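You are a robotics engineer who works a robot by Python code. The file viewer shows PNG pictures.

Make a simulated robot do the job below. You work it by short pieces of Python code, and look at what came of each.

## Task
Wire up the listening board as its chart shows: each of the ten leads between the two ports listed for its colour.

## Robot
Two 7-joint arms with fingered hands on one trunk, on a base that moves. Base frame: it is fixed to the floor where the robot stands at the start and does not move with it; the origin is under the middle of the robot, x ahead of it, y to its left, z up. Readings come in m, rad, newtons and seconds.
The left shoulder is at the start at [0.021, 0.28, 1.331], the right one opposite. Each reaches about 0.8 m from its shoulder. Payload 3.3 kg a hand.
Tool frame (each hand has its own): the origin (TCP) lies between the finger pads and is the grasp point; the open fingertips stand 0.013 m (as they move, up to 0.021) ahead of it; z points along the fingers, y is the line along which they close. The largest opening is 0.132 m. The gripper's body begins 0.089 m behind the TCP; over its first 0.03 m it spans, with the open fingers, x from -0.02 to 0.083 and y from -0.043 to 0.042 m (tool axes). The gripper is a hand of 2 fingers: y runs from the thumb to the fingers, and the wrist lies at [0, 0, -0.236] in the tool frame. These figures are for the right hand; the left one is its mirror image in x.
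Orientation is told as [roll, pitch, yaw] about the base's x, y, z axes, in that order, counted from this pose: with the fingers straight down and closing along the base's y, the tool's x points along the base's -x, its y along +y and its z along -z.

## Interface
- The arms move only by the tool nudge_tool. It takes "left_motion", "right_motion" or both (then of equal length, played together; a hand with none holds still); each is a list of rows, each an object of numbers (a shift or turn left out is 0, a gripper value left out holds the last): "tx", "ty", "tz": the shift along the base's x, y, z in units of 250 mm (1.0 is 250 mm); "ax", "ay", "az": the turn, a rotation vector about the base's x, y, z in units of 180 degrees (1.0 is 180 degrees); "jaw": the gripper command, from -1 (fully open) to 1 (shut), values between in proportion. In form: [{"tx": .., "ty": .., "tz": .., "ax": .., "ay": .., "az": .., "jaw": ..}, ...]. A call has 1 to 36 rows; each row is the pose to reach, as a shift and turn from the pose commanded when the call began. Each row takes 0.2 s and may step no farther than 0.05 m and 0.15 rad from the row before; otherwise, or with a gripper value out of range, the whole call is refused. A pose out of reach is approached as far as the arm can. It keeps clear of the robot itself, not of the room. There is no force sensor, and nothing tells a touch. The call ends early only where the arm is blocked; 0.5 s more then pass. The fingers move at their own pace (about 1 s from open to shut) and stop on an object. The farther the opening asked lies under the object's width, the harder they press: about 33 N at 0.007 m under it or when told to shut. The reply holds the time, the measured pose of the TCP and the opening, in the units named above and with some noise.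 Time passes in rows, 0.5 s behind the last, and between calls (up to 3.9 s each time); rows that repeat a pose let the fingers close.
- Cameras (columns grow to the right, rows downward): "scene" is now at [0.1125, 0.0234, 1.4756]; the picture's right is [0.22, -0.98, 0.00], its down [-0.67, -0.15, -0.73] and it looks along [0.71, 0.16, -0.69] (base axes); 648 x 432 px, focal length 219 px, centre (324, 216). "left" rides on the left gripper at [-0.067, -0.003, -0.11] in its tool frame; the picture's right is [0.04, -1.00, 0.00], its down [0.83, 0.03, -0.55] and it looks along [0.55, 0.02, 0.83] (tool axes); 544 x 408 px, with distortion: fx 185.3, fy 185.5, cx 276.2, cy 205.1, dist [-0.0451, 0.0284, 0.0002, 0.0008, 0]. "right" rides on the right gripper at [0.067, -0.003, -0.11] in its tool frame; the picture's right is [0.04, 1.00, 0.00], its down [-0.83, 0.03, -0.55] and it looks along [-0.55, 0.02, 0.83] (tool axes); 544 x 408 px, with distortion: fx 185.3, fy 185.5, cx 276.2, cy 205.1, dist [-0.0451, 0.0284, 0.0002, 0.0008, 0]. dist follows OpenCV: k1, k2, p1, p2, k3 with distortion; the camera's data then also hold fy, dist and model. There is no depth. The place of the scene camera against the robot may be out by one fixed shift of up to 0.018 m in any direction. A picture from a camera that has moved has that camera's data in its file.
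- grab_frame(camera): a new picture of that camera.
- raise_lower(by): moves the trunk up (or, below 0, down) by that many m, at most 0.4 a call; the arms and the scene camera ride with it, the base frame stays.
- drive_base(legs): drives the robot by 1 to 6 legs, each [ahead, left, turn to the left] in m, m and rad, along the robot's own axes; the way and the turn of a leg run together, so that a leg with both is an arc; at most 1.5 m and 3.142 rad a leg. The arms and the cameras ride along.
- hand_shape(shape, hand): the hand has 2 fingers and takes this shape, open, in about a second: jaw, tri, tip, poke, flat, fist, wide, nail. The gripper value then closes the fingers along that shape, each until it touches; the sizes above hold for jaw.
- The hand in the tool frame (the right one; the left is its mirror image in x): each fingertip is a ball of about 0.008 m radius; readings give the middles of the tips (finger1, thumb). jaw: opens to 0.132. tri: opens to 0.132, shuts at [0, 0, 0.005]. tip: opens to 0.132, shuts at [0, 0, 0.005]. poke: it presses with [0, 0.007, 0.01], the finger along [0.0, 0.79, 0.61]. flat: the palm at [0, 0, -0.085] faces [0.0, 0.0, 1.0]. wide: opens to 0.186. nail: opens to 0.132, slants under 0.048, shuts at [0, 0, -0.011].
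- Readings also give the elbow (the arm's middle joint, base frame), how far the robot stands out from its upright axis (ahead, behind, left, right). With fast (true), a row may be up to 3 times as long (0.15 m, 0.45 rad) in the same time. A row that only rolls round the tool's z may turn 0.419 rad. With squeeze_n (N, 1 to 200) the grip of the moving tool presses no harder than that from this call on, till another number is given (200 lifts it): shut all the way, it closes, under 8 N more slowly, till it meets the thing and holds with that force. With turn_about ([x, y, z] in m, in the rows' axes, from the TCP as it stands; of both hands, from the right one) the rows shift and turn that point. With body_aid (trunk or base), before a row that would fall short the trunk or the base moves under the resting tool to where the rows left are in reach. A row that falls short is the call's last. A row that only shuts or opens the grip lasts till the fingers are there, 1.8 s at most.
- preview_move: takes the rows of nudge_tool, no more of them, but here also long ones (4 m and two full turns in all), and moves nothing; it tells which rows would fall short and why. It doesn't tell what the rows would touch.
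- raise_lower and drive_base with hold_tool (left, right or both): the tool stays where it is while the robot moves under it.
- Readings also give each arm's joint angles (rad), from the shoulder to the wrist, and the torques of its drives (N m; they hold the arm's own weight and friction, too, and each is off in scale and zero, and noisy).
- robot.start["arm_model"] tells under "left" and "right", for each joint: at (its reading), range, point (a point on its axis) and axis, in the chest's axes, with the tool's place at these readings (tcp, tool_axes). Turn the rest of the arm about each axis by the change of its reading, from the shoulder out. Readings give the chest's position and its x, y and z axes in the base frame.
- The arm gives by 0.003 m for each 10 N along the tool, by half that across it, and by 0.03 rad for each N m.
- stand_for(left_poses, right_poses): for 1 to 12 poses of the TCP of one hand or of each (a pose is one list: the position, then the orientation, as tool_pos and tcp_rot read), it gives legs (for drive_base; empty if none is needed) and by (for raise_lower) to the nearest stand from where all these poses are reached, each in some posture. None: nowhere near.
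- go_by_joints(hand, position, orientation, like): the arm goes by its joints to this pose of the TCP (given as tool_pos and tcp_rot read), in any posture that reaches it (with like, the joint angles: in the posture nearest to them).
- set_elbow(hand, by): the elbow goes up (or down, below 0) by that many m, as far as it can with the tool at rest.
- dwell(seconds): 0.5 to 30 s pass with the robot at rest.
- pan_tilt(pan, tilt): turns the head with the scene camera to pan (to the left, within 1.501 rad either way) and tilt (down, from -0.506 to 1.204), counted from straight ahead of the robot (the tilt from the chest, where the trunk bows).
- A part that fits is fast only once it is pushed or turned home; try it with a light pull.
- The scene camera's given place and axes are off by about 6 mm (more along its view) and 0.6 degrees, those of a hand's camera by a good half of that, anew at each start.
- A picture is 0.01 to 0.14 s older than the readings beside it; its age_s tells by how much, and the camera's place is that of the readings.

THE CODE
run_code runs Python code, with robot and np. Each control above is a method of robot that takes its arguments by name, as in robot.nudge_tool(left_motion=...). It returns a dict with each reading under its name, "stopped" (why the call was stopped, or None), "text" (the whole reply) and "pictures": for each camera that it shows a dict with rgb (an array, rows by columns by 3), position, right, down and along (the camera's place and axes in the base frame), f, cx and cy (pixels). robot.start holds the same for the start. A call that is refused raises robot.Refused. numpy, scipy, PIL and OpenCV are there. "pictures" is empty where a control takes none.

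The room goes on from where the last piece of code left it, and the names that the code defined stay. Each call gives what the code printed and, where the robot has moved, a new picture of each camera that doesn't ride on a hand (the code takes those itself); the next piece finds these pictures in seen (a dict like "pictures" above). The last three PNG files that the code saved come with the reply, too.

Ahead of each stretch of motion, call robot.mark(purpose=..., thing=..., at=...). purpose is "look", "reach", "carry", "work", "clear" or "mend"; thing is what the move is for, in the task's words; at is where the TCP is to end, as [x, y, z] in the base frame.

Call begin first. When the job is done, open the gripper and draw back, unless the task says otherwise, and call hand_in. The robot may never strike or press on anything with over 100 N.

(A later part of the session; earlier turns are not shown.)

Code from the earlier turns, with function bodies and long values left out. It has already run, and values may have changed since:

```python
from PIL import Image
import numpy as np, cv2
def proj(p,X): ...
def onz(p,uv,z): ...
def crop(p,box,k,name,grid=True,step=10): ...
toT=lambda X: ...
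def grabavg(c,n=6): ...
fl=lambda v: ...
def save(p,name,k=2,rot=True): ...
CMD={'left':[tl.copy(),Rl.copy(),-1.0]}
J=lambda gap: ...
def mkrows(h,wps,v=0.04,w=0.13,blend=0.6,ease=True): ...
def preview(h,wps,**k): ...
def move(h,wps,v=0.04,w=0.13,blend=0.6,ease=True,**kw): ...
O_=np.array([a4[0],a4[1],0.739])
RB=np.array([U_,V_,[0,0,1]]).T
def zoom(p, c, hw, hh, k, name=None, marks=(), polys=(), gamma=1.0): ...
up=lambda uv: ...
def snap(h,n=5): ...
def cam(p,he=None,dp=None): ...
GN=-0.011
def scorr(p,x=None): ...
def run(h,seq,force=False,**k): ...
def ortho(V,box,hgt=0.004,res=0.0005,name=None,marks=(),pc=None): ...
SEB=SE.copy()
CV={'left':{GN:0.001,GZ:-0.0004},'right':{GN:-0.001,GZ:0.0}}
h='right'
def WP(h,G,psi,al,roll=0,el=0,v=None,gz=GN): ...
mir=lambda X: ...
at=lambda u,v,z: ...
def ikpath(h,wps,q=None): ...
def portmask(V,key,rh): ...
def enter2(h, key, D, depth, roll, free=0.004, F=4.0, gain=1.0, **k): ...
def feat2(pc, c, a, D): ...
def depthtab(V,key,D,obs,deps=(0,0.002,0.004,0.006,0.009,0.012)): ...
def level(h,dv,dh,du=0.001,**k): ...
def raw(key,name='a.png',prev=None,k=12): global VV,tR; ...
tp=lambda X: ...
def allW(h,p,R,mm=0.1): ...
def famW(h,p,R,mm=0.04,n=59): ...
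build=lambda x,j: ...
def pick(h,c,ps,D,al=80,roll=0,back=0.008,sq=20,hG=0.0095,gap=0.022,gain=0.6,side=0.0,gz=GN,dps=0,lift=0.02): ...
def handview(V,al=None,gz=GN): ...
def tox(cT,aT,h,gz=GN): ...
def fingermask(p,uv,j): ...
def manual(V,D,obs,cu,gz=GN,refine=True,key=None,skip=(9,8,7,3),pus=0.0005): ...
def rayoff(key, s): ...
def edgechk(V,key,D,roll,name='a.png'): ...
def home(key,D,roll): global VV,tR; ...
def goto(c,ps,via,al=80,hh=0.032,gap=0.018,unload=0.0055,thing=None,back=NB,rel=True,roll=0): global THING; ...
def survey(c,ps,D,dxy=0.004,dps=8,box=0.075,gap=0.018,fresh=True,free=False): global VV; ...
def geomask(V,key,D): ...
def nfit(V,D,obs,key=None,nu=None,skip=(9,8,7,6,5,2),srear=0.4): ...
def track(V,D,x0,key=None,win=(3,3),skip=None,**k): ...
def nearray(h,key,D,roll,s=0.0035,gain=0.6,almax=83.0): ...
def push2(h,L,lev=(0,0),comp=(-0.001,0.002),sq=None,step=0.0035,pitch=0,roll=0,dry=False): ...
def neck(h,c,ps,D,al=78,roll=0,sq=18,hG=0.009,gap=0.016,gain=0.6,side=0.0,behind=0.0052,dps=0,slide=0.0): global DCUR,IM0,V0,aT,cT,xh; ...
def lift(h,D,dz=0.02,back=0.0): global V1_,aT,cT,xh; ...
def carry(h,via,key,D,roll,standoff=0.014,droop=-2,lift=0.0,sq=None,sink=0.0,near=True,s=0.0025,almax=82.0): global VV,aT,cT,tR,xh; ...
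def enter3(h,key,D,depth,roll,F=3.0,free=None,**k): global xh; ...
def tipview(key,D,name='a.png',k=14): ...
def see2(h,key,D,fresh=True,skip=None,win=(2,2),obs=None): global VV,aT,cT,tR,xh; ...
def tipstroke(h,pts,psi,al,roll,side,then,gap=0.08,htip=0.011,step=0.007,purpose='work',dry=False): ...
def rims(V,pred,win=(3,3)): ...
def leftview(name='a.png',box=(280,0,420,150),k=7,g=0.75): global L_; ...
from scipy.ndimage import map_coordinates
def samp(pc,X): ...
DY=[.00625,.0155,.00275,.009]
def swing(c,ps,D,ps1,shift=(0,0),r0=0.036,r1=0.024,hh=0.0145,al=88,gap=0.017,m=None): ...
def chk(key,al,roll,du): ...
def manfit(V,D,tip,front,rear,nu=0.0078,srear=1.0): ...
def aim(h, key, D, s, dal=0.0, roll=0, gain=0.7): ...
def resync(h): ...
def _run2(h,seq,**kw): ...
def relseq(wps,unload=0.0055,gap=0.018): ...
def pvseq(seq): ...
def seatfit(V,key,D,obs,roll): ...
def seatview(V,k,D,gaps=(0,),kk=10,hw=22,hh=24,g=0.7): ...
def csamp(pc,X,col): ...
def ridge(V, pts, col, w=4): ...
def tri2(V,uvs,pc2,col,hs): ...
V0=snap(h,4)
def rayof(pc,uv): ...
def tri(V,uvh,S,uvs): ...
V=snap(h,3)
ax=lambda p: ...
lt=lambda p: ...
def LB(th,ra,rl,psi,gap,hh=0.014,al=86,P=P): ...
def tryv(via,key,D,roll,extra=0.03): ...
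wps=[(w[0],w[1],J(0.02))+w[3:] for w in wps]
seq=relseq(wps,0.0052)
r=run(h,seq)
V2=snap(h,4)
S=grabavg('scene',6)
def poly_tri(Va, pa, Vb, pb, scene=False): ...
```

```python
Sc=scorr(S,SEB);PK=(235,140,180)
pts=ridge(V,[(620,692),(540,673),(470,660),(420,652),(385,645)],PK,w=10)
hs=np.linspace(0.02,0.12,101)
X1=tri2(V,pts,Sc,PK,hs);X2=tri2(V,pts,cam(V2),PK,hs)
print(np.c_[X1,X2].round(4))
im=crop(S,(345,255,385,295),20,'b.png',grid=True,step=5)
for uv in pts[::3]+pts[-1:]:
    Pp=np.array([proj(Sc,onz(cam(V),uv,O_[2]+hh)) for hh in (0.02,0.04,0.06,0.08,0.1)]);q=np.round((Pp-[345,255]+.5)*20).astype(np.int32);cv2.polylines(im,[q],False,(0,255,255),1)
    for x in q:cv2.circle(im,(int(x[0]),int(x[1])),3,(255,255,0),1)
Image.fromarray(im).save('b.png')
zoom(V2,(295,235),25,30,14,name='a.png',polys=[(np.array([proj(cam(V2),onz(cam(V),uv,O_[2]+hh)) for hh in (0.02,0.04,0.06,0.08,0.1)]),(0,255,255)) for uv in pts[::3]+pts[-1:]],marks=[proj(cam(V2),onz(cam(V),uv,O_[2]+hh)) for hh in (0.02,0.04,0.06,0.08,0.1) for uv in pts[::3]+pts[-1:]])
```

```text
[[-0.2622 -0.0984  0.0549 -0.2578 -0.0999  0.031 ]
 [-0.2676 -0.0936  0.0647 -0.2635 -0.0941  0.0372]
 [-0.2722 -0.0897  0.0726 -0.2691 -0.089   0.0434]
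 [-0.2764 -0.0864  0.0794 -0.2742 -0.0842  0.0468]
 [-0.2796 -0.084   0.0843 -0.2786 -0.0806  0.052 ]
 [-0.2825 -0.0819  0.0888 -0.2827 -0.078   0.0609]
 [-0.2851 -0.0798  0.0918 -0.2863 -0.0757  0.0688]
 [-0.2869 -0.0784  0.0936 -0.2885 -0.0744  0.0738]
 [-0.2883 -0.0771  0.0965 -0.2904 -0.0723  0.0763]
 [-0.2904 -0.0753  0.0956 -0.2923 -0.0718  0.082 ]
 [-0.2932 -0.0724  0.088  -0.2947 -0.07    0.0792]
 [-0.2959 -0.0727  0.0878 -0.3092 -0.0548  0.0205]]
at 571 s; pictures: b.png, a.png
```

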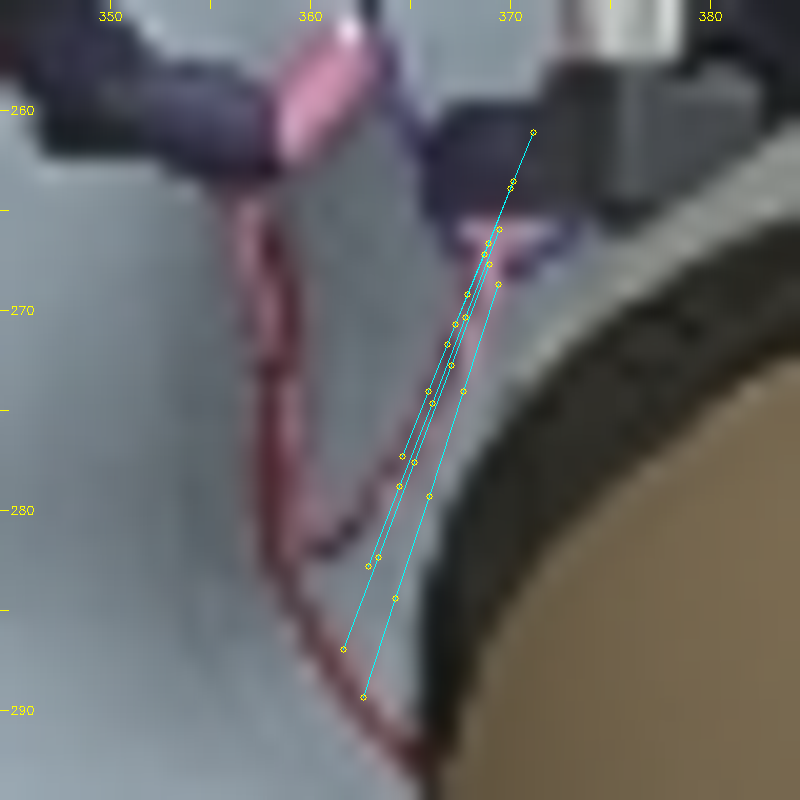

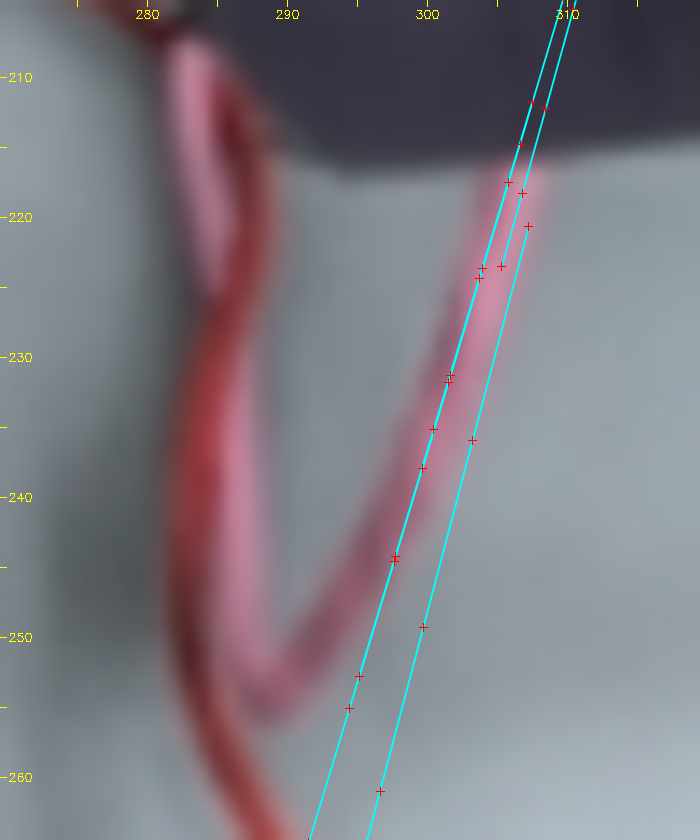

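```python
save(V0,'a.png',2)
hs=np.linspace(0.02,0.13,111)
pts=ridge(V,[(800,738),(700,715),(620,692),(540,673),(470,660),(420,652),(385,645)],PK,w=10)
zoom(V0,(210,110),60,70,7,name='b.png',polys=[(np.array([proj(cam(V0),onz(cam(V),uv,O_[2]+hh)) for hh in (0.02,0.04,0.06,0.08,0.1,0.08,0.06,0.04)]),(0,255,255)) for uv in pts[::3]+pts[-1:]],marks=[proj(cam(V0),onz(cam(V),uv,O_[2]+hh)) for hh in (0.02,0.04,0.06,0.08,0.1) for uv in pts[::3]+pts[-1:]],gamma=0.8)
def width(V,uv2,dirv,col):
    pc=cam(V);P=np.array(uv2)/2-.25;d=np.array(dirv,float);d/=np.linalg.norm(d);nr=np.array([-d[1],d[0]]);ts=np.arange(-16,16,0.1);uv=np.array([up(P+t*nr) for t in ts])
    I=np.stack([map_coordinates(pc['rgb'][...,k].astype(float),[uv[:,1],uv[:,0]],order=1) for k in range(3)],1);g=(I[:,0]-I[:,1])/(I.sum(1));g=g-np.median(np.r_[g[:15],g[-15:]]);m=ts[g>g.max()/2]
    def ry(u):
        d=onz(pc,up(u),pc['position'][2]-1)-pc['position'];return d/np.linalg.norm(d)
    a,b=ry(P+m[0]*nr),ry(P+m[-1]*nr);mid=ry(P+m.mean()*nr);t=ry(P+m.mean()*nr+d)-mid;nn=np.cross(mid,t);nn/=np.linalg.norm(nn);return abs((a-b)@nn),mid
o=cam(V)['position']
for uv,dv in [((650,580),(1,-.3)),((990,320),(-.2,1)),((995,540),(0,1)),((800,738),(1,.2)),((700,715),(1,.3)),((600,685),(1,.26)),((500,665),(1,.17)),((440,655),(1,.17))]:
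    w,d=width(V,uv,dv,PK);print(uv,round(w,4),[toT(o+d*D_/w).round(4).tolist() for D_ in(0.005,0.0055,0.006)])
```

```text
(650, 580) 0.028 [[-0.2169, -0.0878, -0.0066], [-0.2104, -0.0874, -0.0233], [-0.2039, -0.087, -0.0399]]
(990, 320) 0.0472 [[-0.1834, -0.0945, 0.1205], [-0.1735, -0.0948, 0.1166], [-0.1637, -0.0951, 0.1127]]
(995, 540) 0.0367 [[-0.1786, -0.1254, 0.0777], [-0.1682, -0.1288, 0.0695], [-0.1579, -0.1321, 0.0612]]
(800, 738) 0.0478 [[-0.2418, -0.1215, 0.0677], [-0.2378, -0.1245, 0.0585], [-0.2338, -0.1275, 0.0493]]
(700, 715) 0.0533 [[-0.2554, -0.1083, 0.0714], [-0.2527, -0.1099, 0.0626], [-0.2501, -0.1116, 0.0537]]
(600, 685) 0.0535 [[-0.2671, -0.0944, 0.0676], [-0.2656, -0.0947, 0.0583], [-0.2641, -0.0949, 0.0491]]
(500, 665) 0.0538 [[-0.2816, -0.0798, 0.0676], [-0.2816, -0.0786, 0.0584], [-0.2815, -0.0774, 0.0492]]
(440, 655) 0.0144 [[-0.3053, -0.0033, -0.175], [-0.3077, 0.0056, -0.2084], [-0.31, 0.0144, -0.2419]]
at 571 s; pictures: a.png, b.png
```

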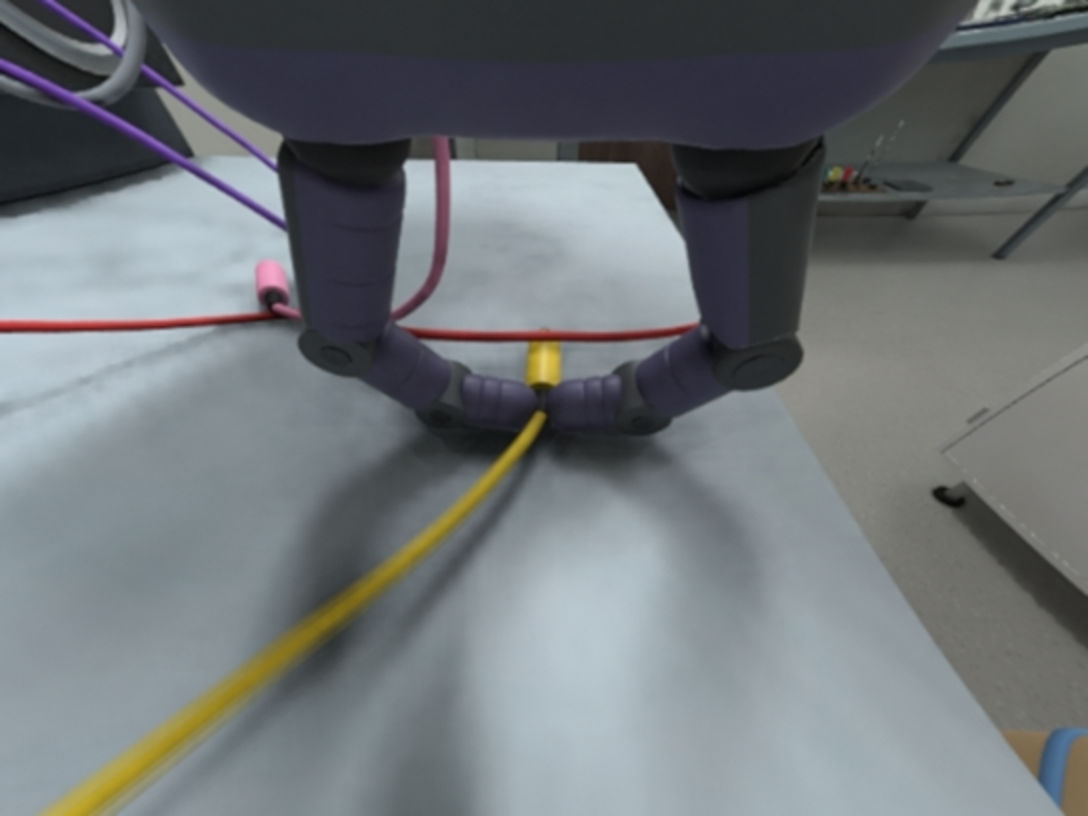

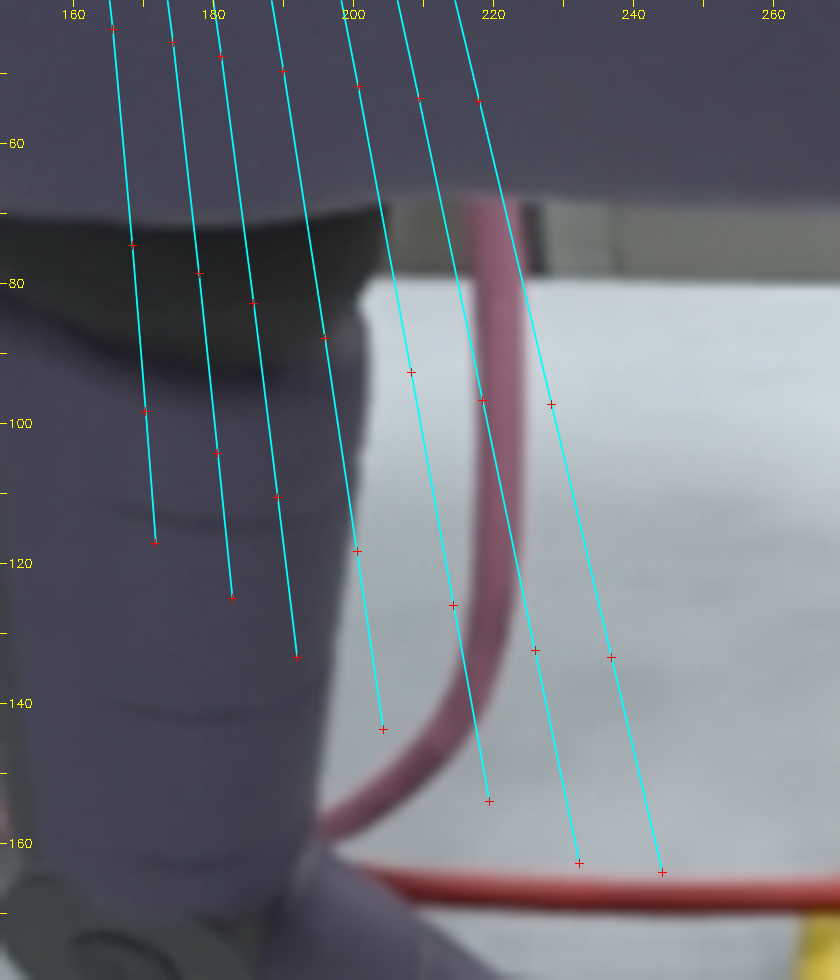

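```python
pb=[(570,470),(572,492),(574,505),(578,510),(584,503),(592,490),(600,474),(607,455),(613,432),(634,378),(635,355),(618,328)]
poly_tri(V0,[(394,316),(410,306),(425,294),(436,275),(440,250),(442,210),(442,175),(441,140)],V2,pb)
pc=cam(V2)
for uv,dv in [((592,490),(.5,-1)),((600,474),(.4,-1)),((607,455),(.3,-1)),((612,438),(.25,-1)),((635,365),(0,1)),((600,311),(1,.8))]:
    w,d=width(V2,uv,dv,PK);print(uv,round(w,4),[toT(pc['position']+d*D_/w).round(4).tolist() for D_ in(0.0046,0.005)])
print(toT(pc['position']),toT(cam(V0)['position']))
```

```text
(394, 316) [[-0.2732, -0.0608, 0.0201], [-0.2564, -0.0947, -0.0015]]
(410, 306) [[-0.2815, -0.0577, 0.0263], [-0.2718, -0.0802, 0.0129]]
(425, 294) [[-0.2886, -0.0557, 0.0323], [-0.2844, -0.0669, 0.026]]
(436, 275) [[-0.2938, -0.055, 0.0395], [-0.2929, -0.0578, 0.0381]]
(440, 250) [[-0.297, -0.0536, 0.0482], [-0.2961, -0.0562, 0.0471]]
(442, 210) [[-0.3001, -0.0513, 0.0602], [-0.2982, -0.0579, 0.0581]]
(442, 175) [[-0.302, -0.0496, 0.069], [-0.2993, -0.0596, 0.0666]]
(441, 140) [[-0.3032, -0.0489, 0.0765], [-0.2999, -0.0615, 0.0744]]
(592, 490) 0.0193 [[-0.2733, -0.0586, 0.0402], [-0.2648, -0.062, 0.0217]]
(600, 474) 0.0068 [[-0.0754, -0.1461, -0.3363], [-0.0496, -0.1571, -0.3875]]
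(607, 455) 0.0042 [[0.1373, -0.2572, -0.6766], [0.1815, -0.2778, -0.7575]]
(612, 438) 0.0233 [[-0.2842, -0.0807, 0.0869], [-0.2766, -0.086, 0.0724]]
(635, 365) 0.0176 [[-0.2297, -0.1322, 0.0657], [-0.2173, -0.142, 0.0494]]
(600, 311) 0.0149 [[-0.1631, -0.1403, 0.062], [-0.1449, -0.1508, 0.0454]]
[-0.3716 -0.0196  0.2535] [-0.3305  0.0551  0.094 ]
at 571 s; pictures: none, as the robot has not moved
```

```python
Gp=np.array([-0.296,-0.058,0.056])
w1=WP(h,Gp-0.03*ax(-52)+[0,0,0.04],-50,88,roll=3,v=0.03);w2=WP(h,Gp-0.024*ax(-55)-CV[h][GN]*lt(-55),-55,88,v=0.02)
wps=[w1,w2];ikpath(h,wps);pv=preview(h,wps);print(pv['text'][:100]);assert 'every row' in pv['text']
robot.mark(purpose='reach',thing='pink lead',at=fl(w2[0]));r=move(h,wps)
V3=snap(h,4);save(V3,'a.png',2)
```

```text
[-0.314 -0.034  0.085] [ 0.6   1.71 -1.31  2.36 -0.91 -0.45  2.1 ] margin 0.16 elbow [-0.34 -0.2   0.51]
[-0.309 -0.038  0.045] [ 0.71  1.59 -1.48  2.19 -0.9  -0.45  2.13] margin 0.32 elbow [-0.32 -0.19  0.47]
every row is in reach
right fingertips at the last pose, as now bent (base frame): [[0.636, 0.182, 0
t=572.7 rows=8 T=[-0.3091 -0.0368  0.0447] err(mm)=[-0.3  1.3 -0.3] rot=[-0.     0.003  0.003] gap=0.0192 q=[0.552, 1.593, -1.333, 2.204, -0.89, -0.449, 2.128]
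at 573 s; pictures: scene, a.png
```

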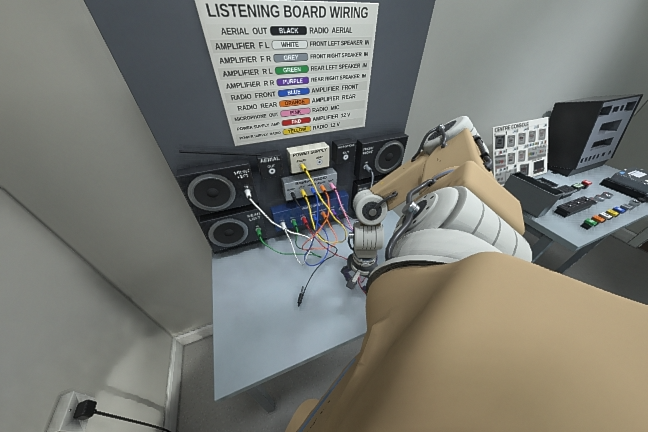

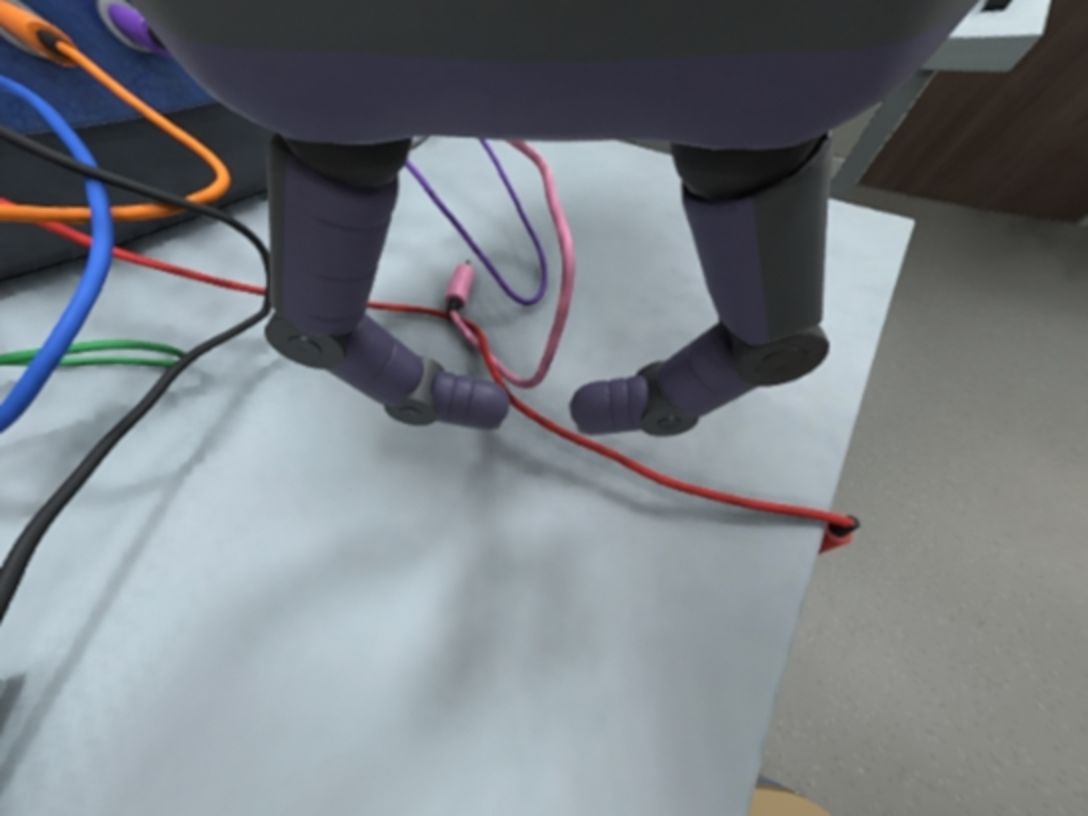

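```python
p3=ridge(V3,[(500,368),(514,380),(528,384),(541,374),(552,345),(563,310),(568,270),(563,230),(552,190),(540,160)],PK,w=5)
p2=ridge(V2,[(573,480),(574,500),(578,511),(586,500),(594,486),(601,470),(607,455),(613,434)],PK,w=2.5)
p2u=[(up(x)+.25)*2 for x in p2]+[(634,378),(635,355),(618,328),(585,300)]
poly_tri(V3,[tuple(np.round((up(x)+.25)*2,1).tolist()) for x in p3[::2]],V2,p2u)
for uv,dv in [((541,374),(.6,-1)),((552,345),(.35,-1)),((563,310),(.2,-1)),((568,270),(0,-1)),((563,230),(-.2,-1))]:
    w,d=width(V3,uv,dv,PK);print(uv,round(w,4),[toT(cam(V3)['position']+d*D_/w).round(4).tolist() for D_ in(0.0046,)])
```

```text
(496.6, 372.0) [[-0.2625, -0.0641, 0.0134]]
(507.8, 377.8) [[-0.2729, -0.0609, 0.0196]]
(518.6, 381.5) [[-0.283, -0.0569, 0.0283]]
(526.9, 382.6) [[-0.2887, -0.0557, 0.033], [-0.2869, -0.0578, 0.0296], [-0.2705, -0.0778, -0.0024]]
(537.2, 378.0) [[-0.2954, -0.0539, 0.0427], [-0.2899, -0.0611, 0.0318]]
(544.2, 364.1) [[-0.3, -0.0517, 0.0558], [-0.2953, -0.0583, 0.0468]]
(551.7, 344.9) [[-0.3038, -0.0501, 0.0689], [-0.3023, -0.0523, 0.0662], [-0.2978, -0.059, 0.0581]]
(559.3, 321.7) [[-0.3075, -0.0477, 0.0823], [-0.3066, -0.0492, 0.0807], [-0.2992, -0.0607, 0.0686]]
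(565.0, 296.7) [[-0.3099, -0.0458, 0.0932], [-0.3093, -0.0467, 0.0924], [-0.2982, -0.0647, 0.0759]]
(568.5, 269.9) [[-0.3105, -0.0454, 0.1015], [-0.2965, -0.0682, 0.0833]]
(566.5, 243.1) [[-0.3094, -0.0454, 0.1078], [-0.291, -0.0745, 0.0874]]
(558.8, 216.8) [[-0.307, -0.0453, 0.1131], [-0.2805, -0.085, 0.0884]]
(550.6, 190.6) [[-0.2667, -0.0992, 0.0882]]
(544.6, 169.8) [[-0.2546, -0.1117, 0.0885]]
(541, 374) 0.0215 [[-0.2687, -0.0924, -0.0098]]
(552, 345) 0.0245 [[-0.2769, -0.0904, 0.02]]
(563, 310) 0.0256 [[-0.2771, -0.0971, 0.038]]
(568, 270) 0.0279 [[-0.2788, -0.0968, 0.0604]]
(563, 230) 0.0291 [[-0.2749, -0.0963, 0.0768]]
at 573 s; pictures: none, as the robot has not moved
```

```python
Gp=np.array([-0.2975,-0.0592,0.056])+0.0005*ax(-55)
w=WP(h,Gp-CV[h][GN]*lt(-55),-55,88);err=V3['tool'][0]-CMD[h][0];print((RB.T@err*1e3).round(2));pg=w[0]-0.5*err
seq=mkrows(h,[(pg,w[1],J(0.014),0.012)],ease=False)+[(pg,w[1],1.0)]
robot.mark(purpose='reach',thing='pink lead',at=fl(pg));r=run(h,seq,squeeze_n=14)
V4=snap(h,4);save(V4,'a.png',2);zoom(V4,(271,195),34,32,9,gamma=0.7,name='b.png')
```

```text
[-0.12  0.68 -0.09]
t=574.7 rows=4 T=[-0.296  -0.0587  0.045 ] err(mm)=[ 0.1  1.  -0.1] rot=[-0.     0.003  0.003] gap=0.0 q=[0.531, 1.651, -1.351, 2.147, -0.812, -0.382, 2.028]
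at 575 s; pictures: scene, a.png, b.png
```

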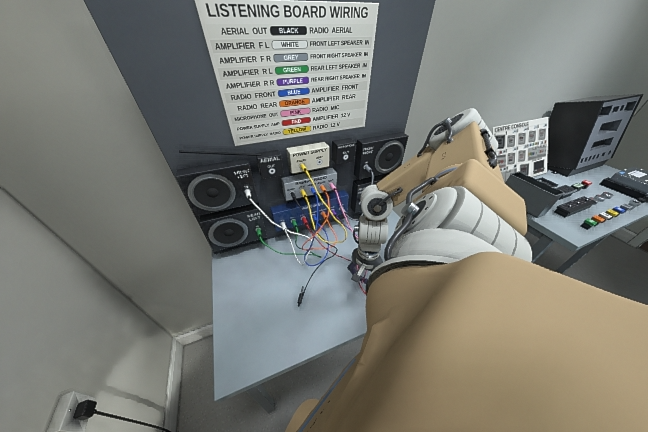

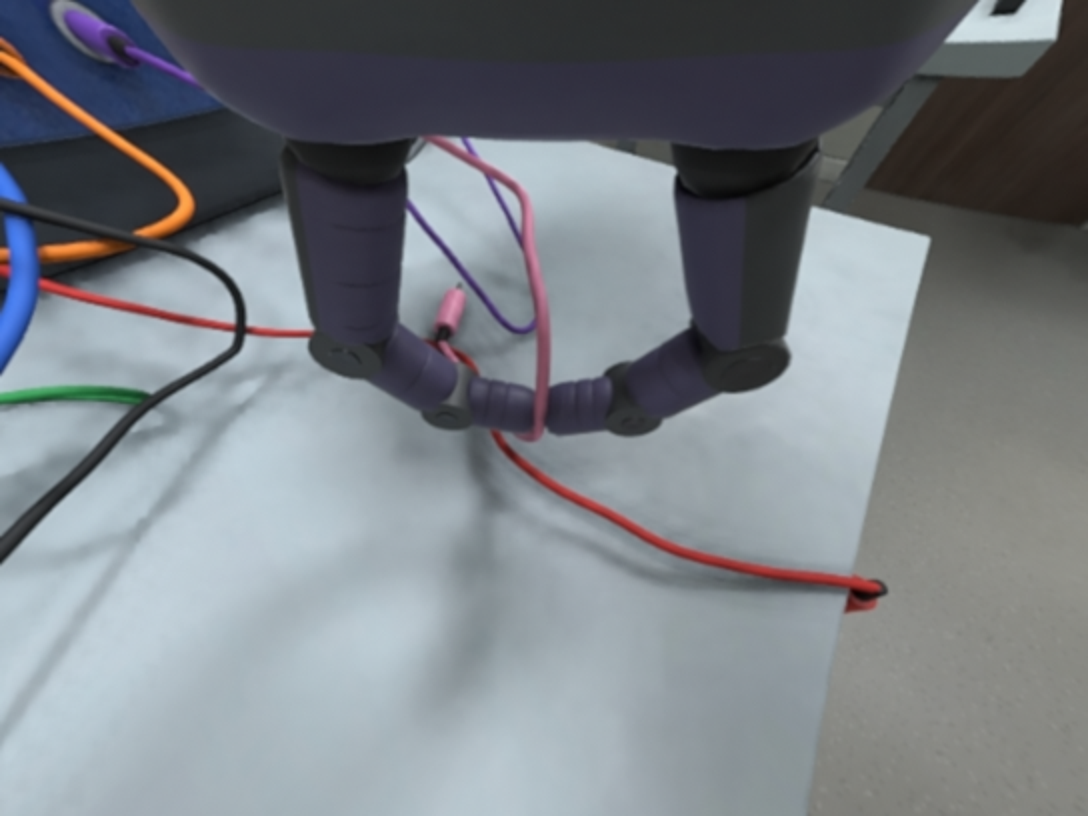

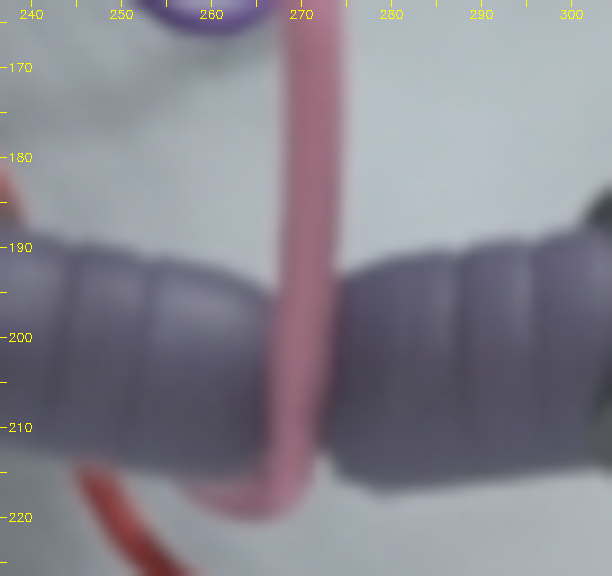

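```python
wps=[WP(h,(-0.325,-0.085,0.085),-50,92,roll=4,v=0.014),WP(h,(-0.315,-0.10,0.16),-45,95,roll=8,v=0.02),WP(h,(-0.29,-0.085,0.235),-40,97,roll=8,v=0.025)]
ikpath(h,wps);pv=preview(h,wps);print(pv['text'][:200]);assert 'every row' in pv['text']
robot.mark(purpose='carry',thing='pink lead',at=fl(wps[-1][0]));r=move(h,wps);print(r['right_joint torques'])
V=snap(h,1);save(V,'a.png',2);S=grabavg('scene',3);crop(S,(280,170,400,310),7,'b.png',grid=True)
```

```text
[-0.325 -0.084  0.074] [ 0.52  1.88 -1.54  2.26 -0.48 -0.29  1.75] margin 0.26 elbow [-0.36 -0.22  0.55]
[-0.315 -0.098  0.149] [ 0.59  2.18 -1.48  2.31 -0.5   0.01  1.6 ] margin 0.2 elbow [-0.42 -0.22  0.61]
[-0.29  -0.083  0.224] [ 0.76  2.26 -1.16  2.29 -0.89  0.3   1.62] margin 0.22 elbow [-0.45 -0.23  0.62]
every row is in reach
right fingertips at the last pose, as now bent (base frame): [[0.63, 0.129, 0.973], [0.62, 0.122, 0.972]]
t=578.8 rows=13 T=[-0.2924 -0.0835  0.2225] err(mm)=[-2.4 -0.5 -1.7] rot=[-0.002 -0.001  0.001] gap=0.0 q=[0.485, 2.363, -1.166, 2.313, -0.592, 0.312, 1.632]
[0.37, 12.58, 2.85, -0.61, 0.27, 0.28, -0.12]
at 579 s; pictures: scene, a.png, b.png
```

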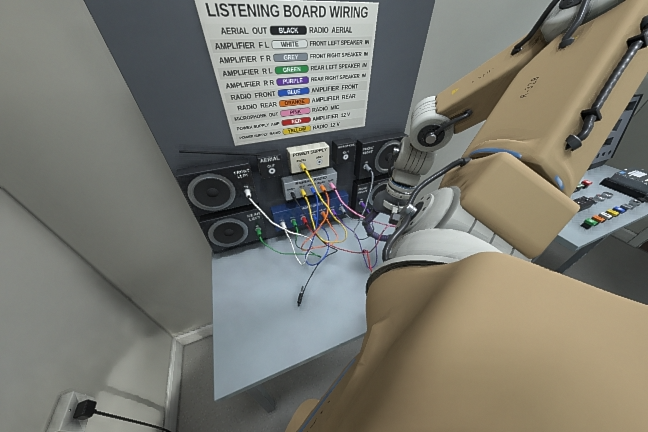

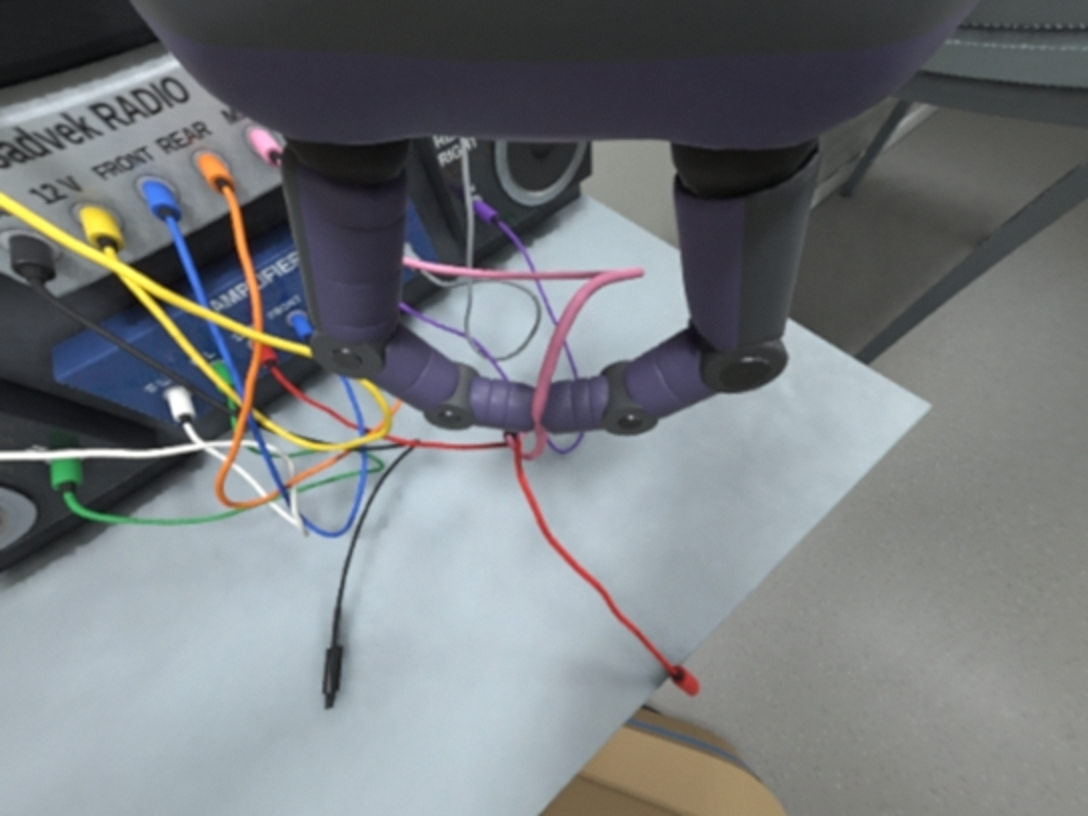

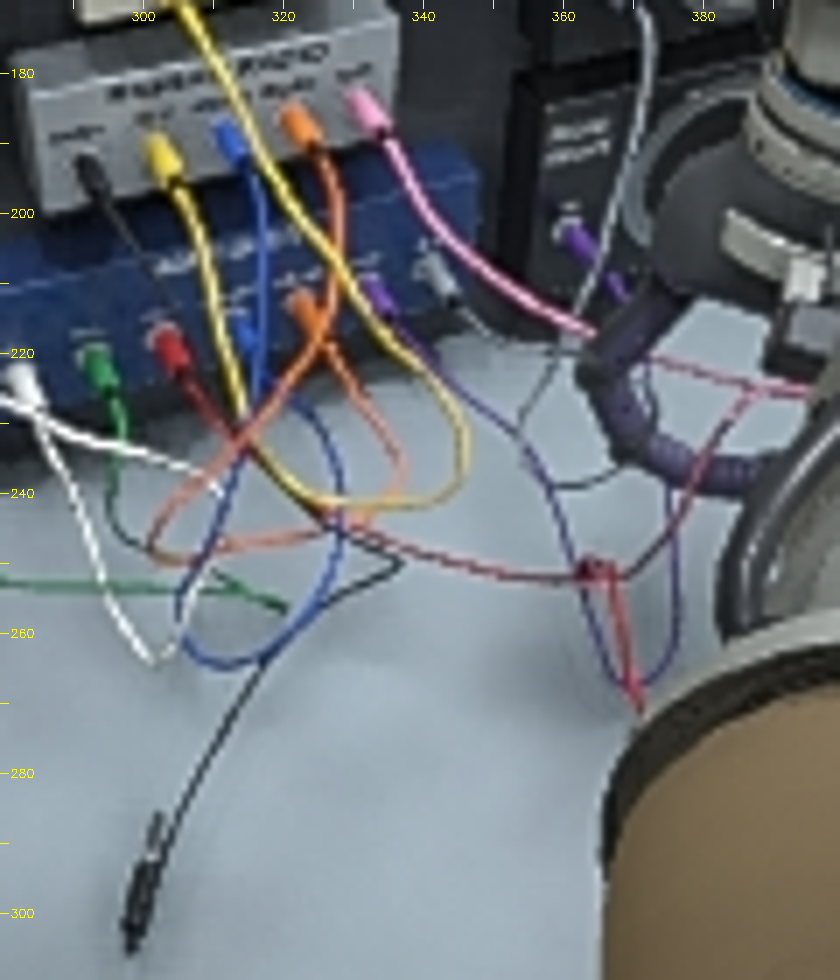

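```python
V=snap(h,4);zoom(V,(265,212),34,32,14,gamma=0.7,name='a.png');S=grabavg('scene',10);crop(S,(350,235,385,275),22,'b.png',grid=True,step=5)
print(tri(V,(255.5,218),S,(363.5,251)),tri(V,(266,228),S,(370,251.5)),tri(V,(208,222),S,(336,247.5)),tri(V,(272,265),S,(371,270)))
```

```text
(array([-0.2444, -0.081 ,  0.1234]), 0.0016) (array([-0.2767, -0.0801,  0.1581]), 0.0016) (array([-0.1799, -0.0221,  0.0806]), 0.0118) (array([-0.3026, -0.062 ,  0.1214]), 0.0103)
at 579 s; pictures: a.png, b.png
```

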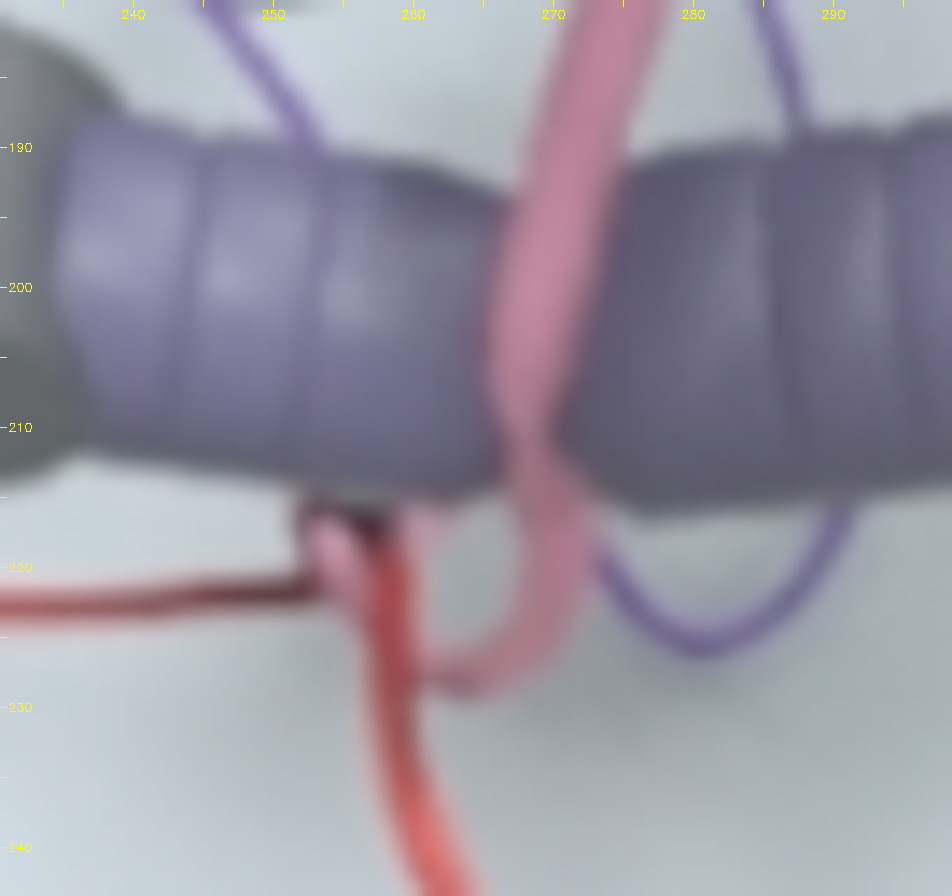

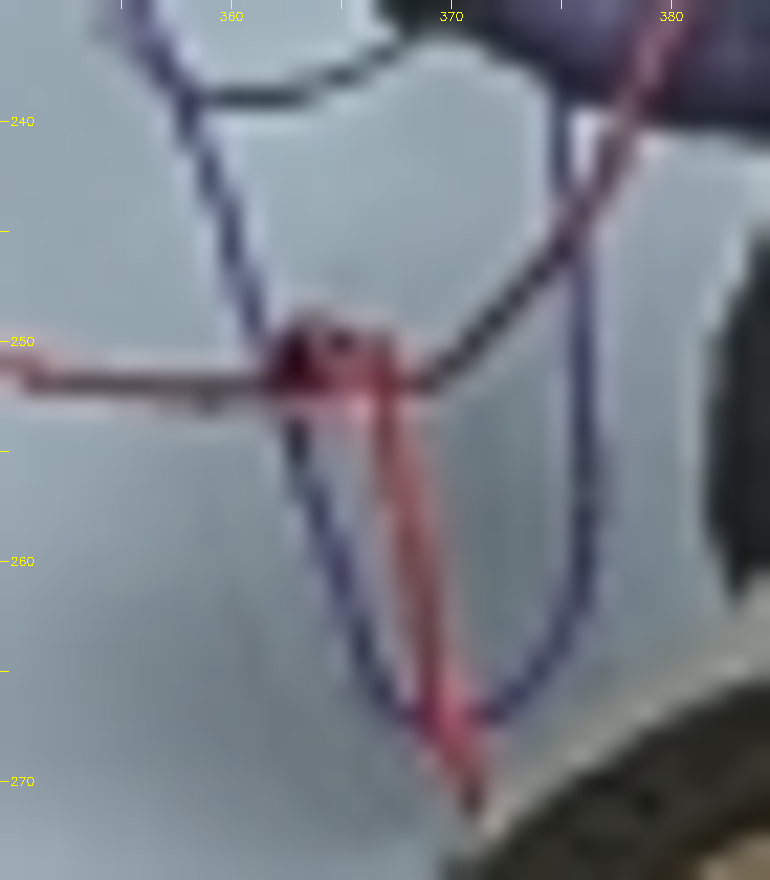

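```python
wps=[WP(h,(-0.275,-0.10,0.335),-32,84,roll=10,v=0.022)]
ikpath(h,wps);pv=preview(h,wps);print(pv['text'][:200]);assert 'every row' in pv['text']
robot.mark(purpose='carry',thing='pink lead',at=fl(wps[-1][0]));r=move(h,wps);print(r['right_joint torques'])
V=snap(h,1);save(V,'a.png',2);S=grabavg('scene',2);crop(S,(280,150,410,310),6,'b.png',grid=True)
```

```text
[-0.273 -0.099  0.324] [ 0.87  2.46 -0.82  2.37 -1.11  0.44  1.56] margin 0.1 elbow [-0.51 -0.23  0.64]
every row is in reach
right fingertips at the last pose, as now bent (base frame): [[0.641, 0.111, 1.073], [0.631, 0.103, 1.072]]
t=581.0 rows=7 T=[-0.272  -0.0993  0.3238] err(mm)=[ 1.  -0.3 -0.4] rot=[0.005 0.    0.002] gap=0.0 q=[0.791, 2.545, -0.86, 2.375, -0.974, 0.457, 1.548]
[-3.16, 8.78, 3.76, -1.55, 0.28, 0.07, -0.1]
at 582 s; pictures: scene, a.png, b.png
```

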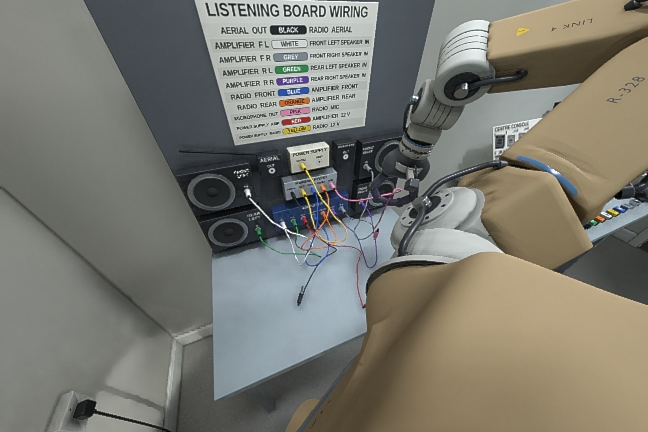

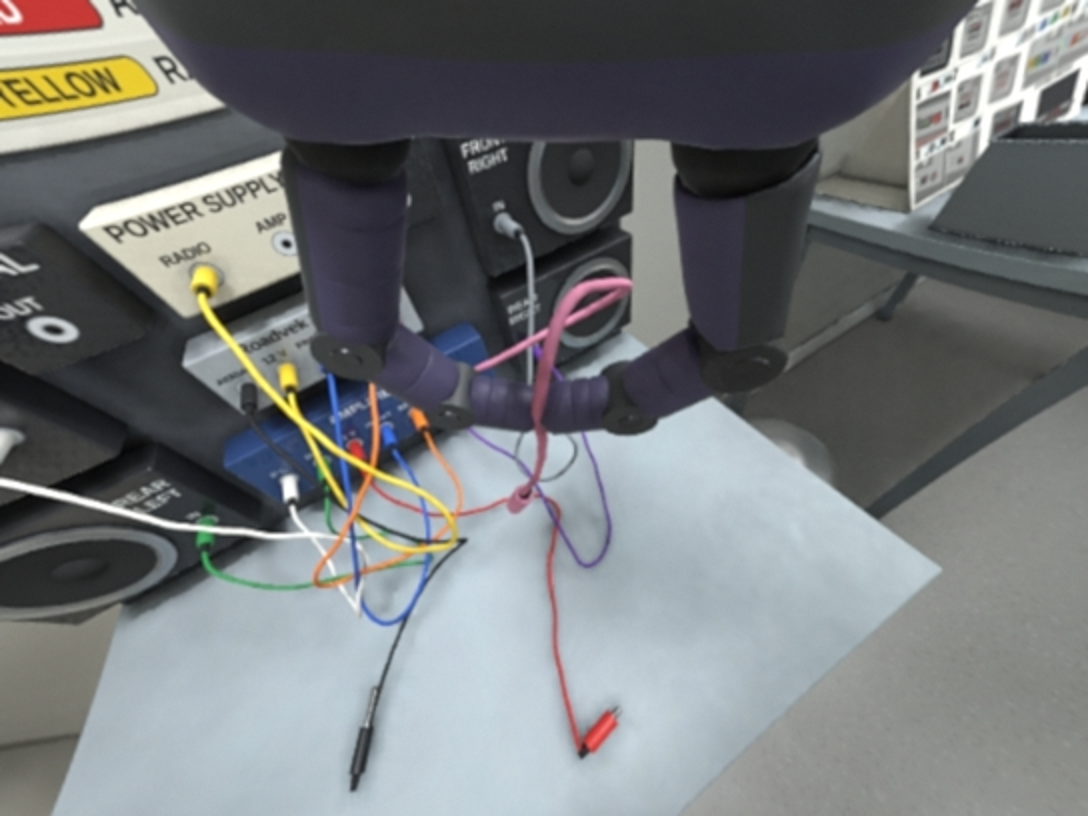

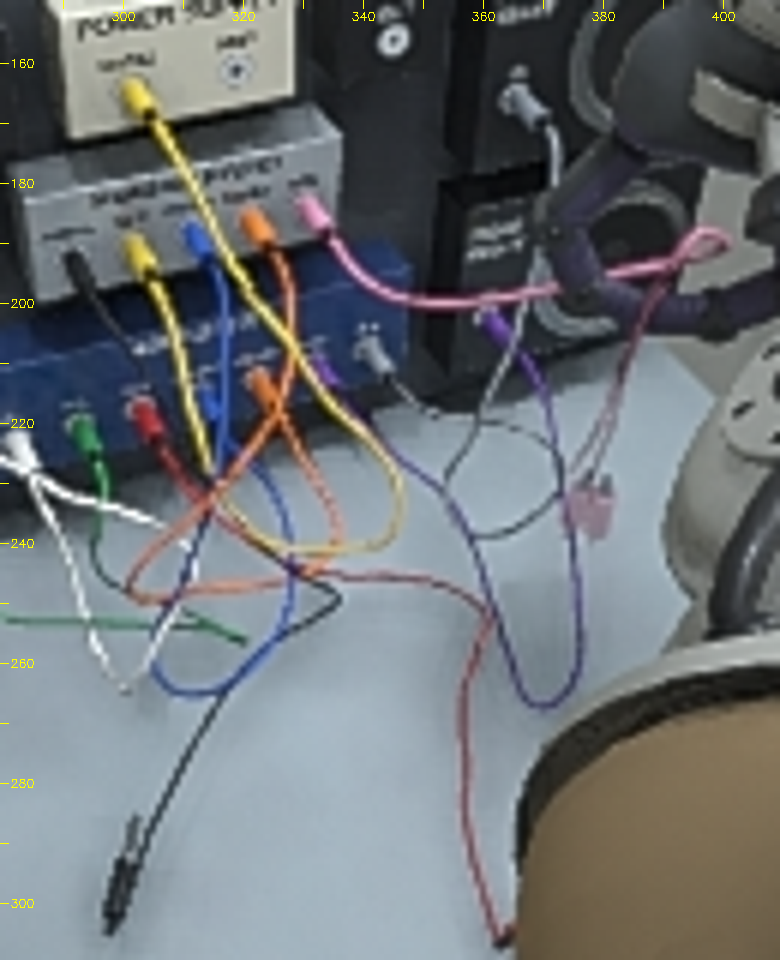

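```python
V=snap(h,3);S=grabavg('scene',3);Sc=scorr(S,SEB);ortho(V,(-0.44,-0.08,-0.3,0.22),res=0.0005,name='a.png');crop(S,(360,180,410,250),14,'b.png',grid=True,step=5);zoom(V,(265,235),34,32,12,gamma=0.7,name='c.png')
```

```text
at 584 s; pictures: a.png, b.png, c.png
```

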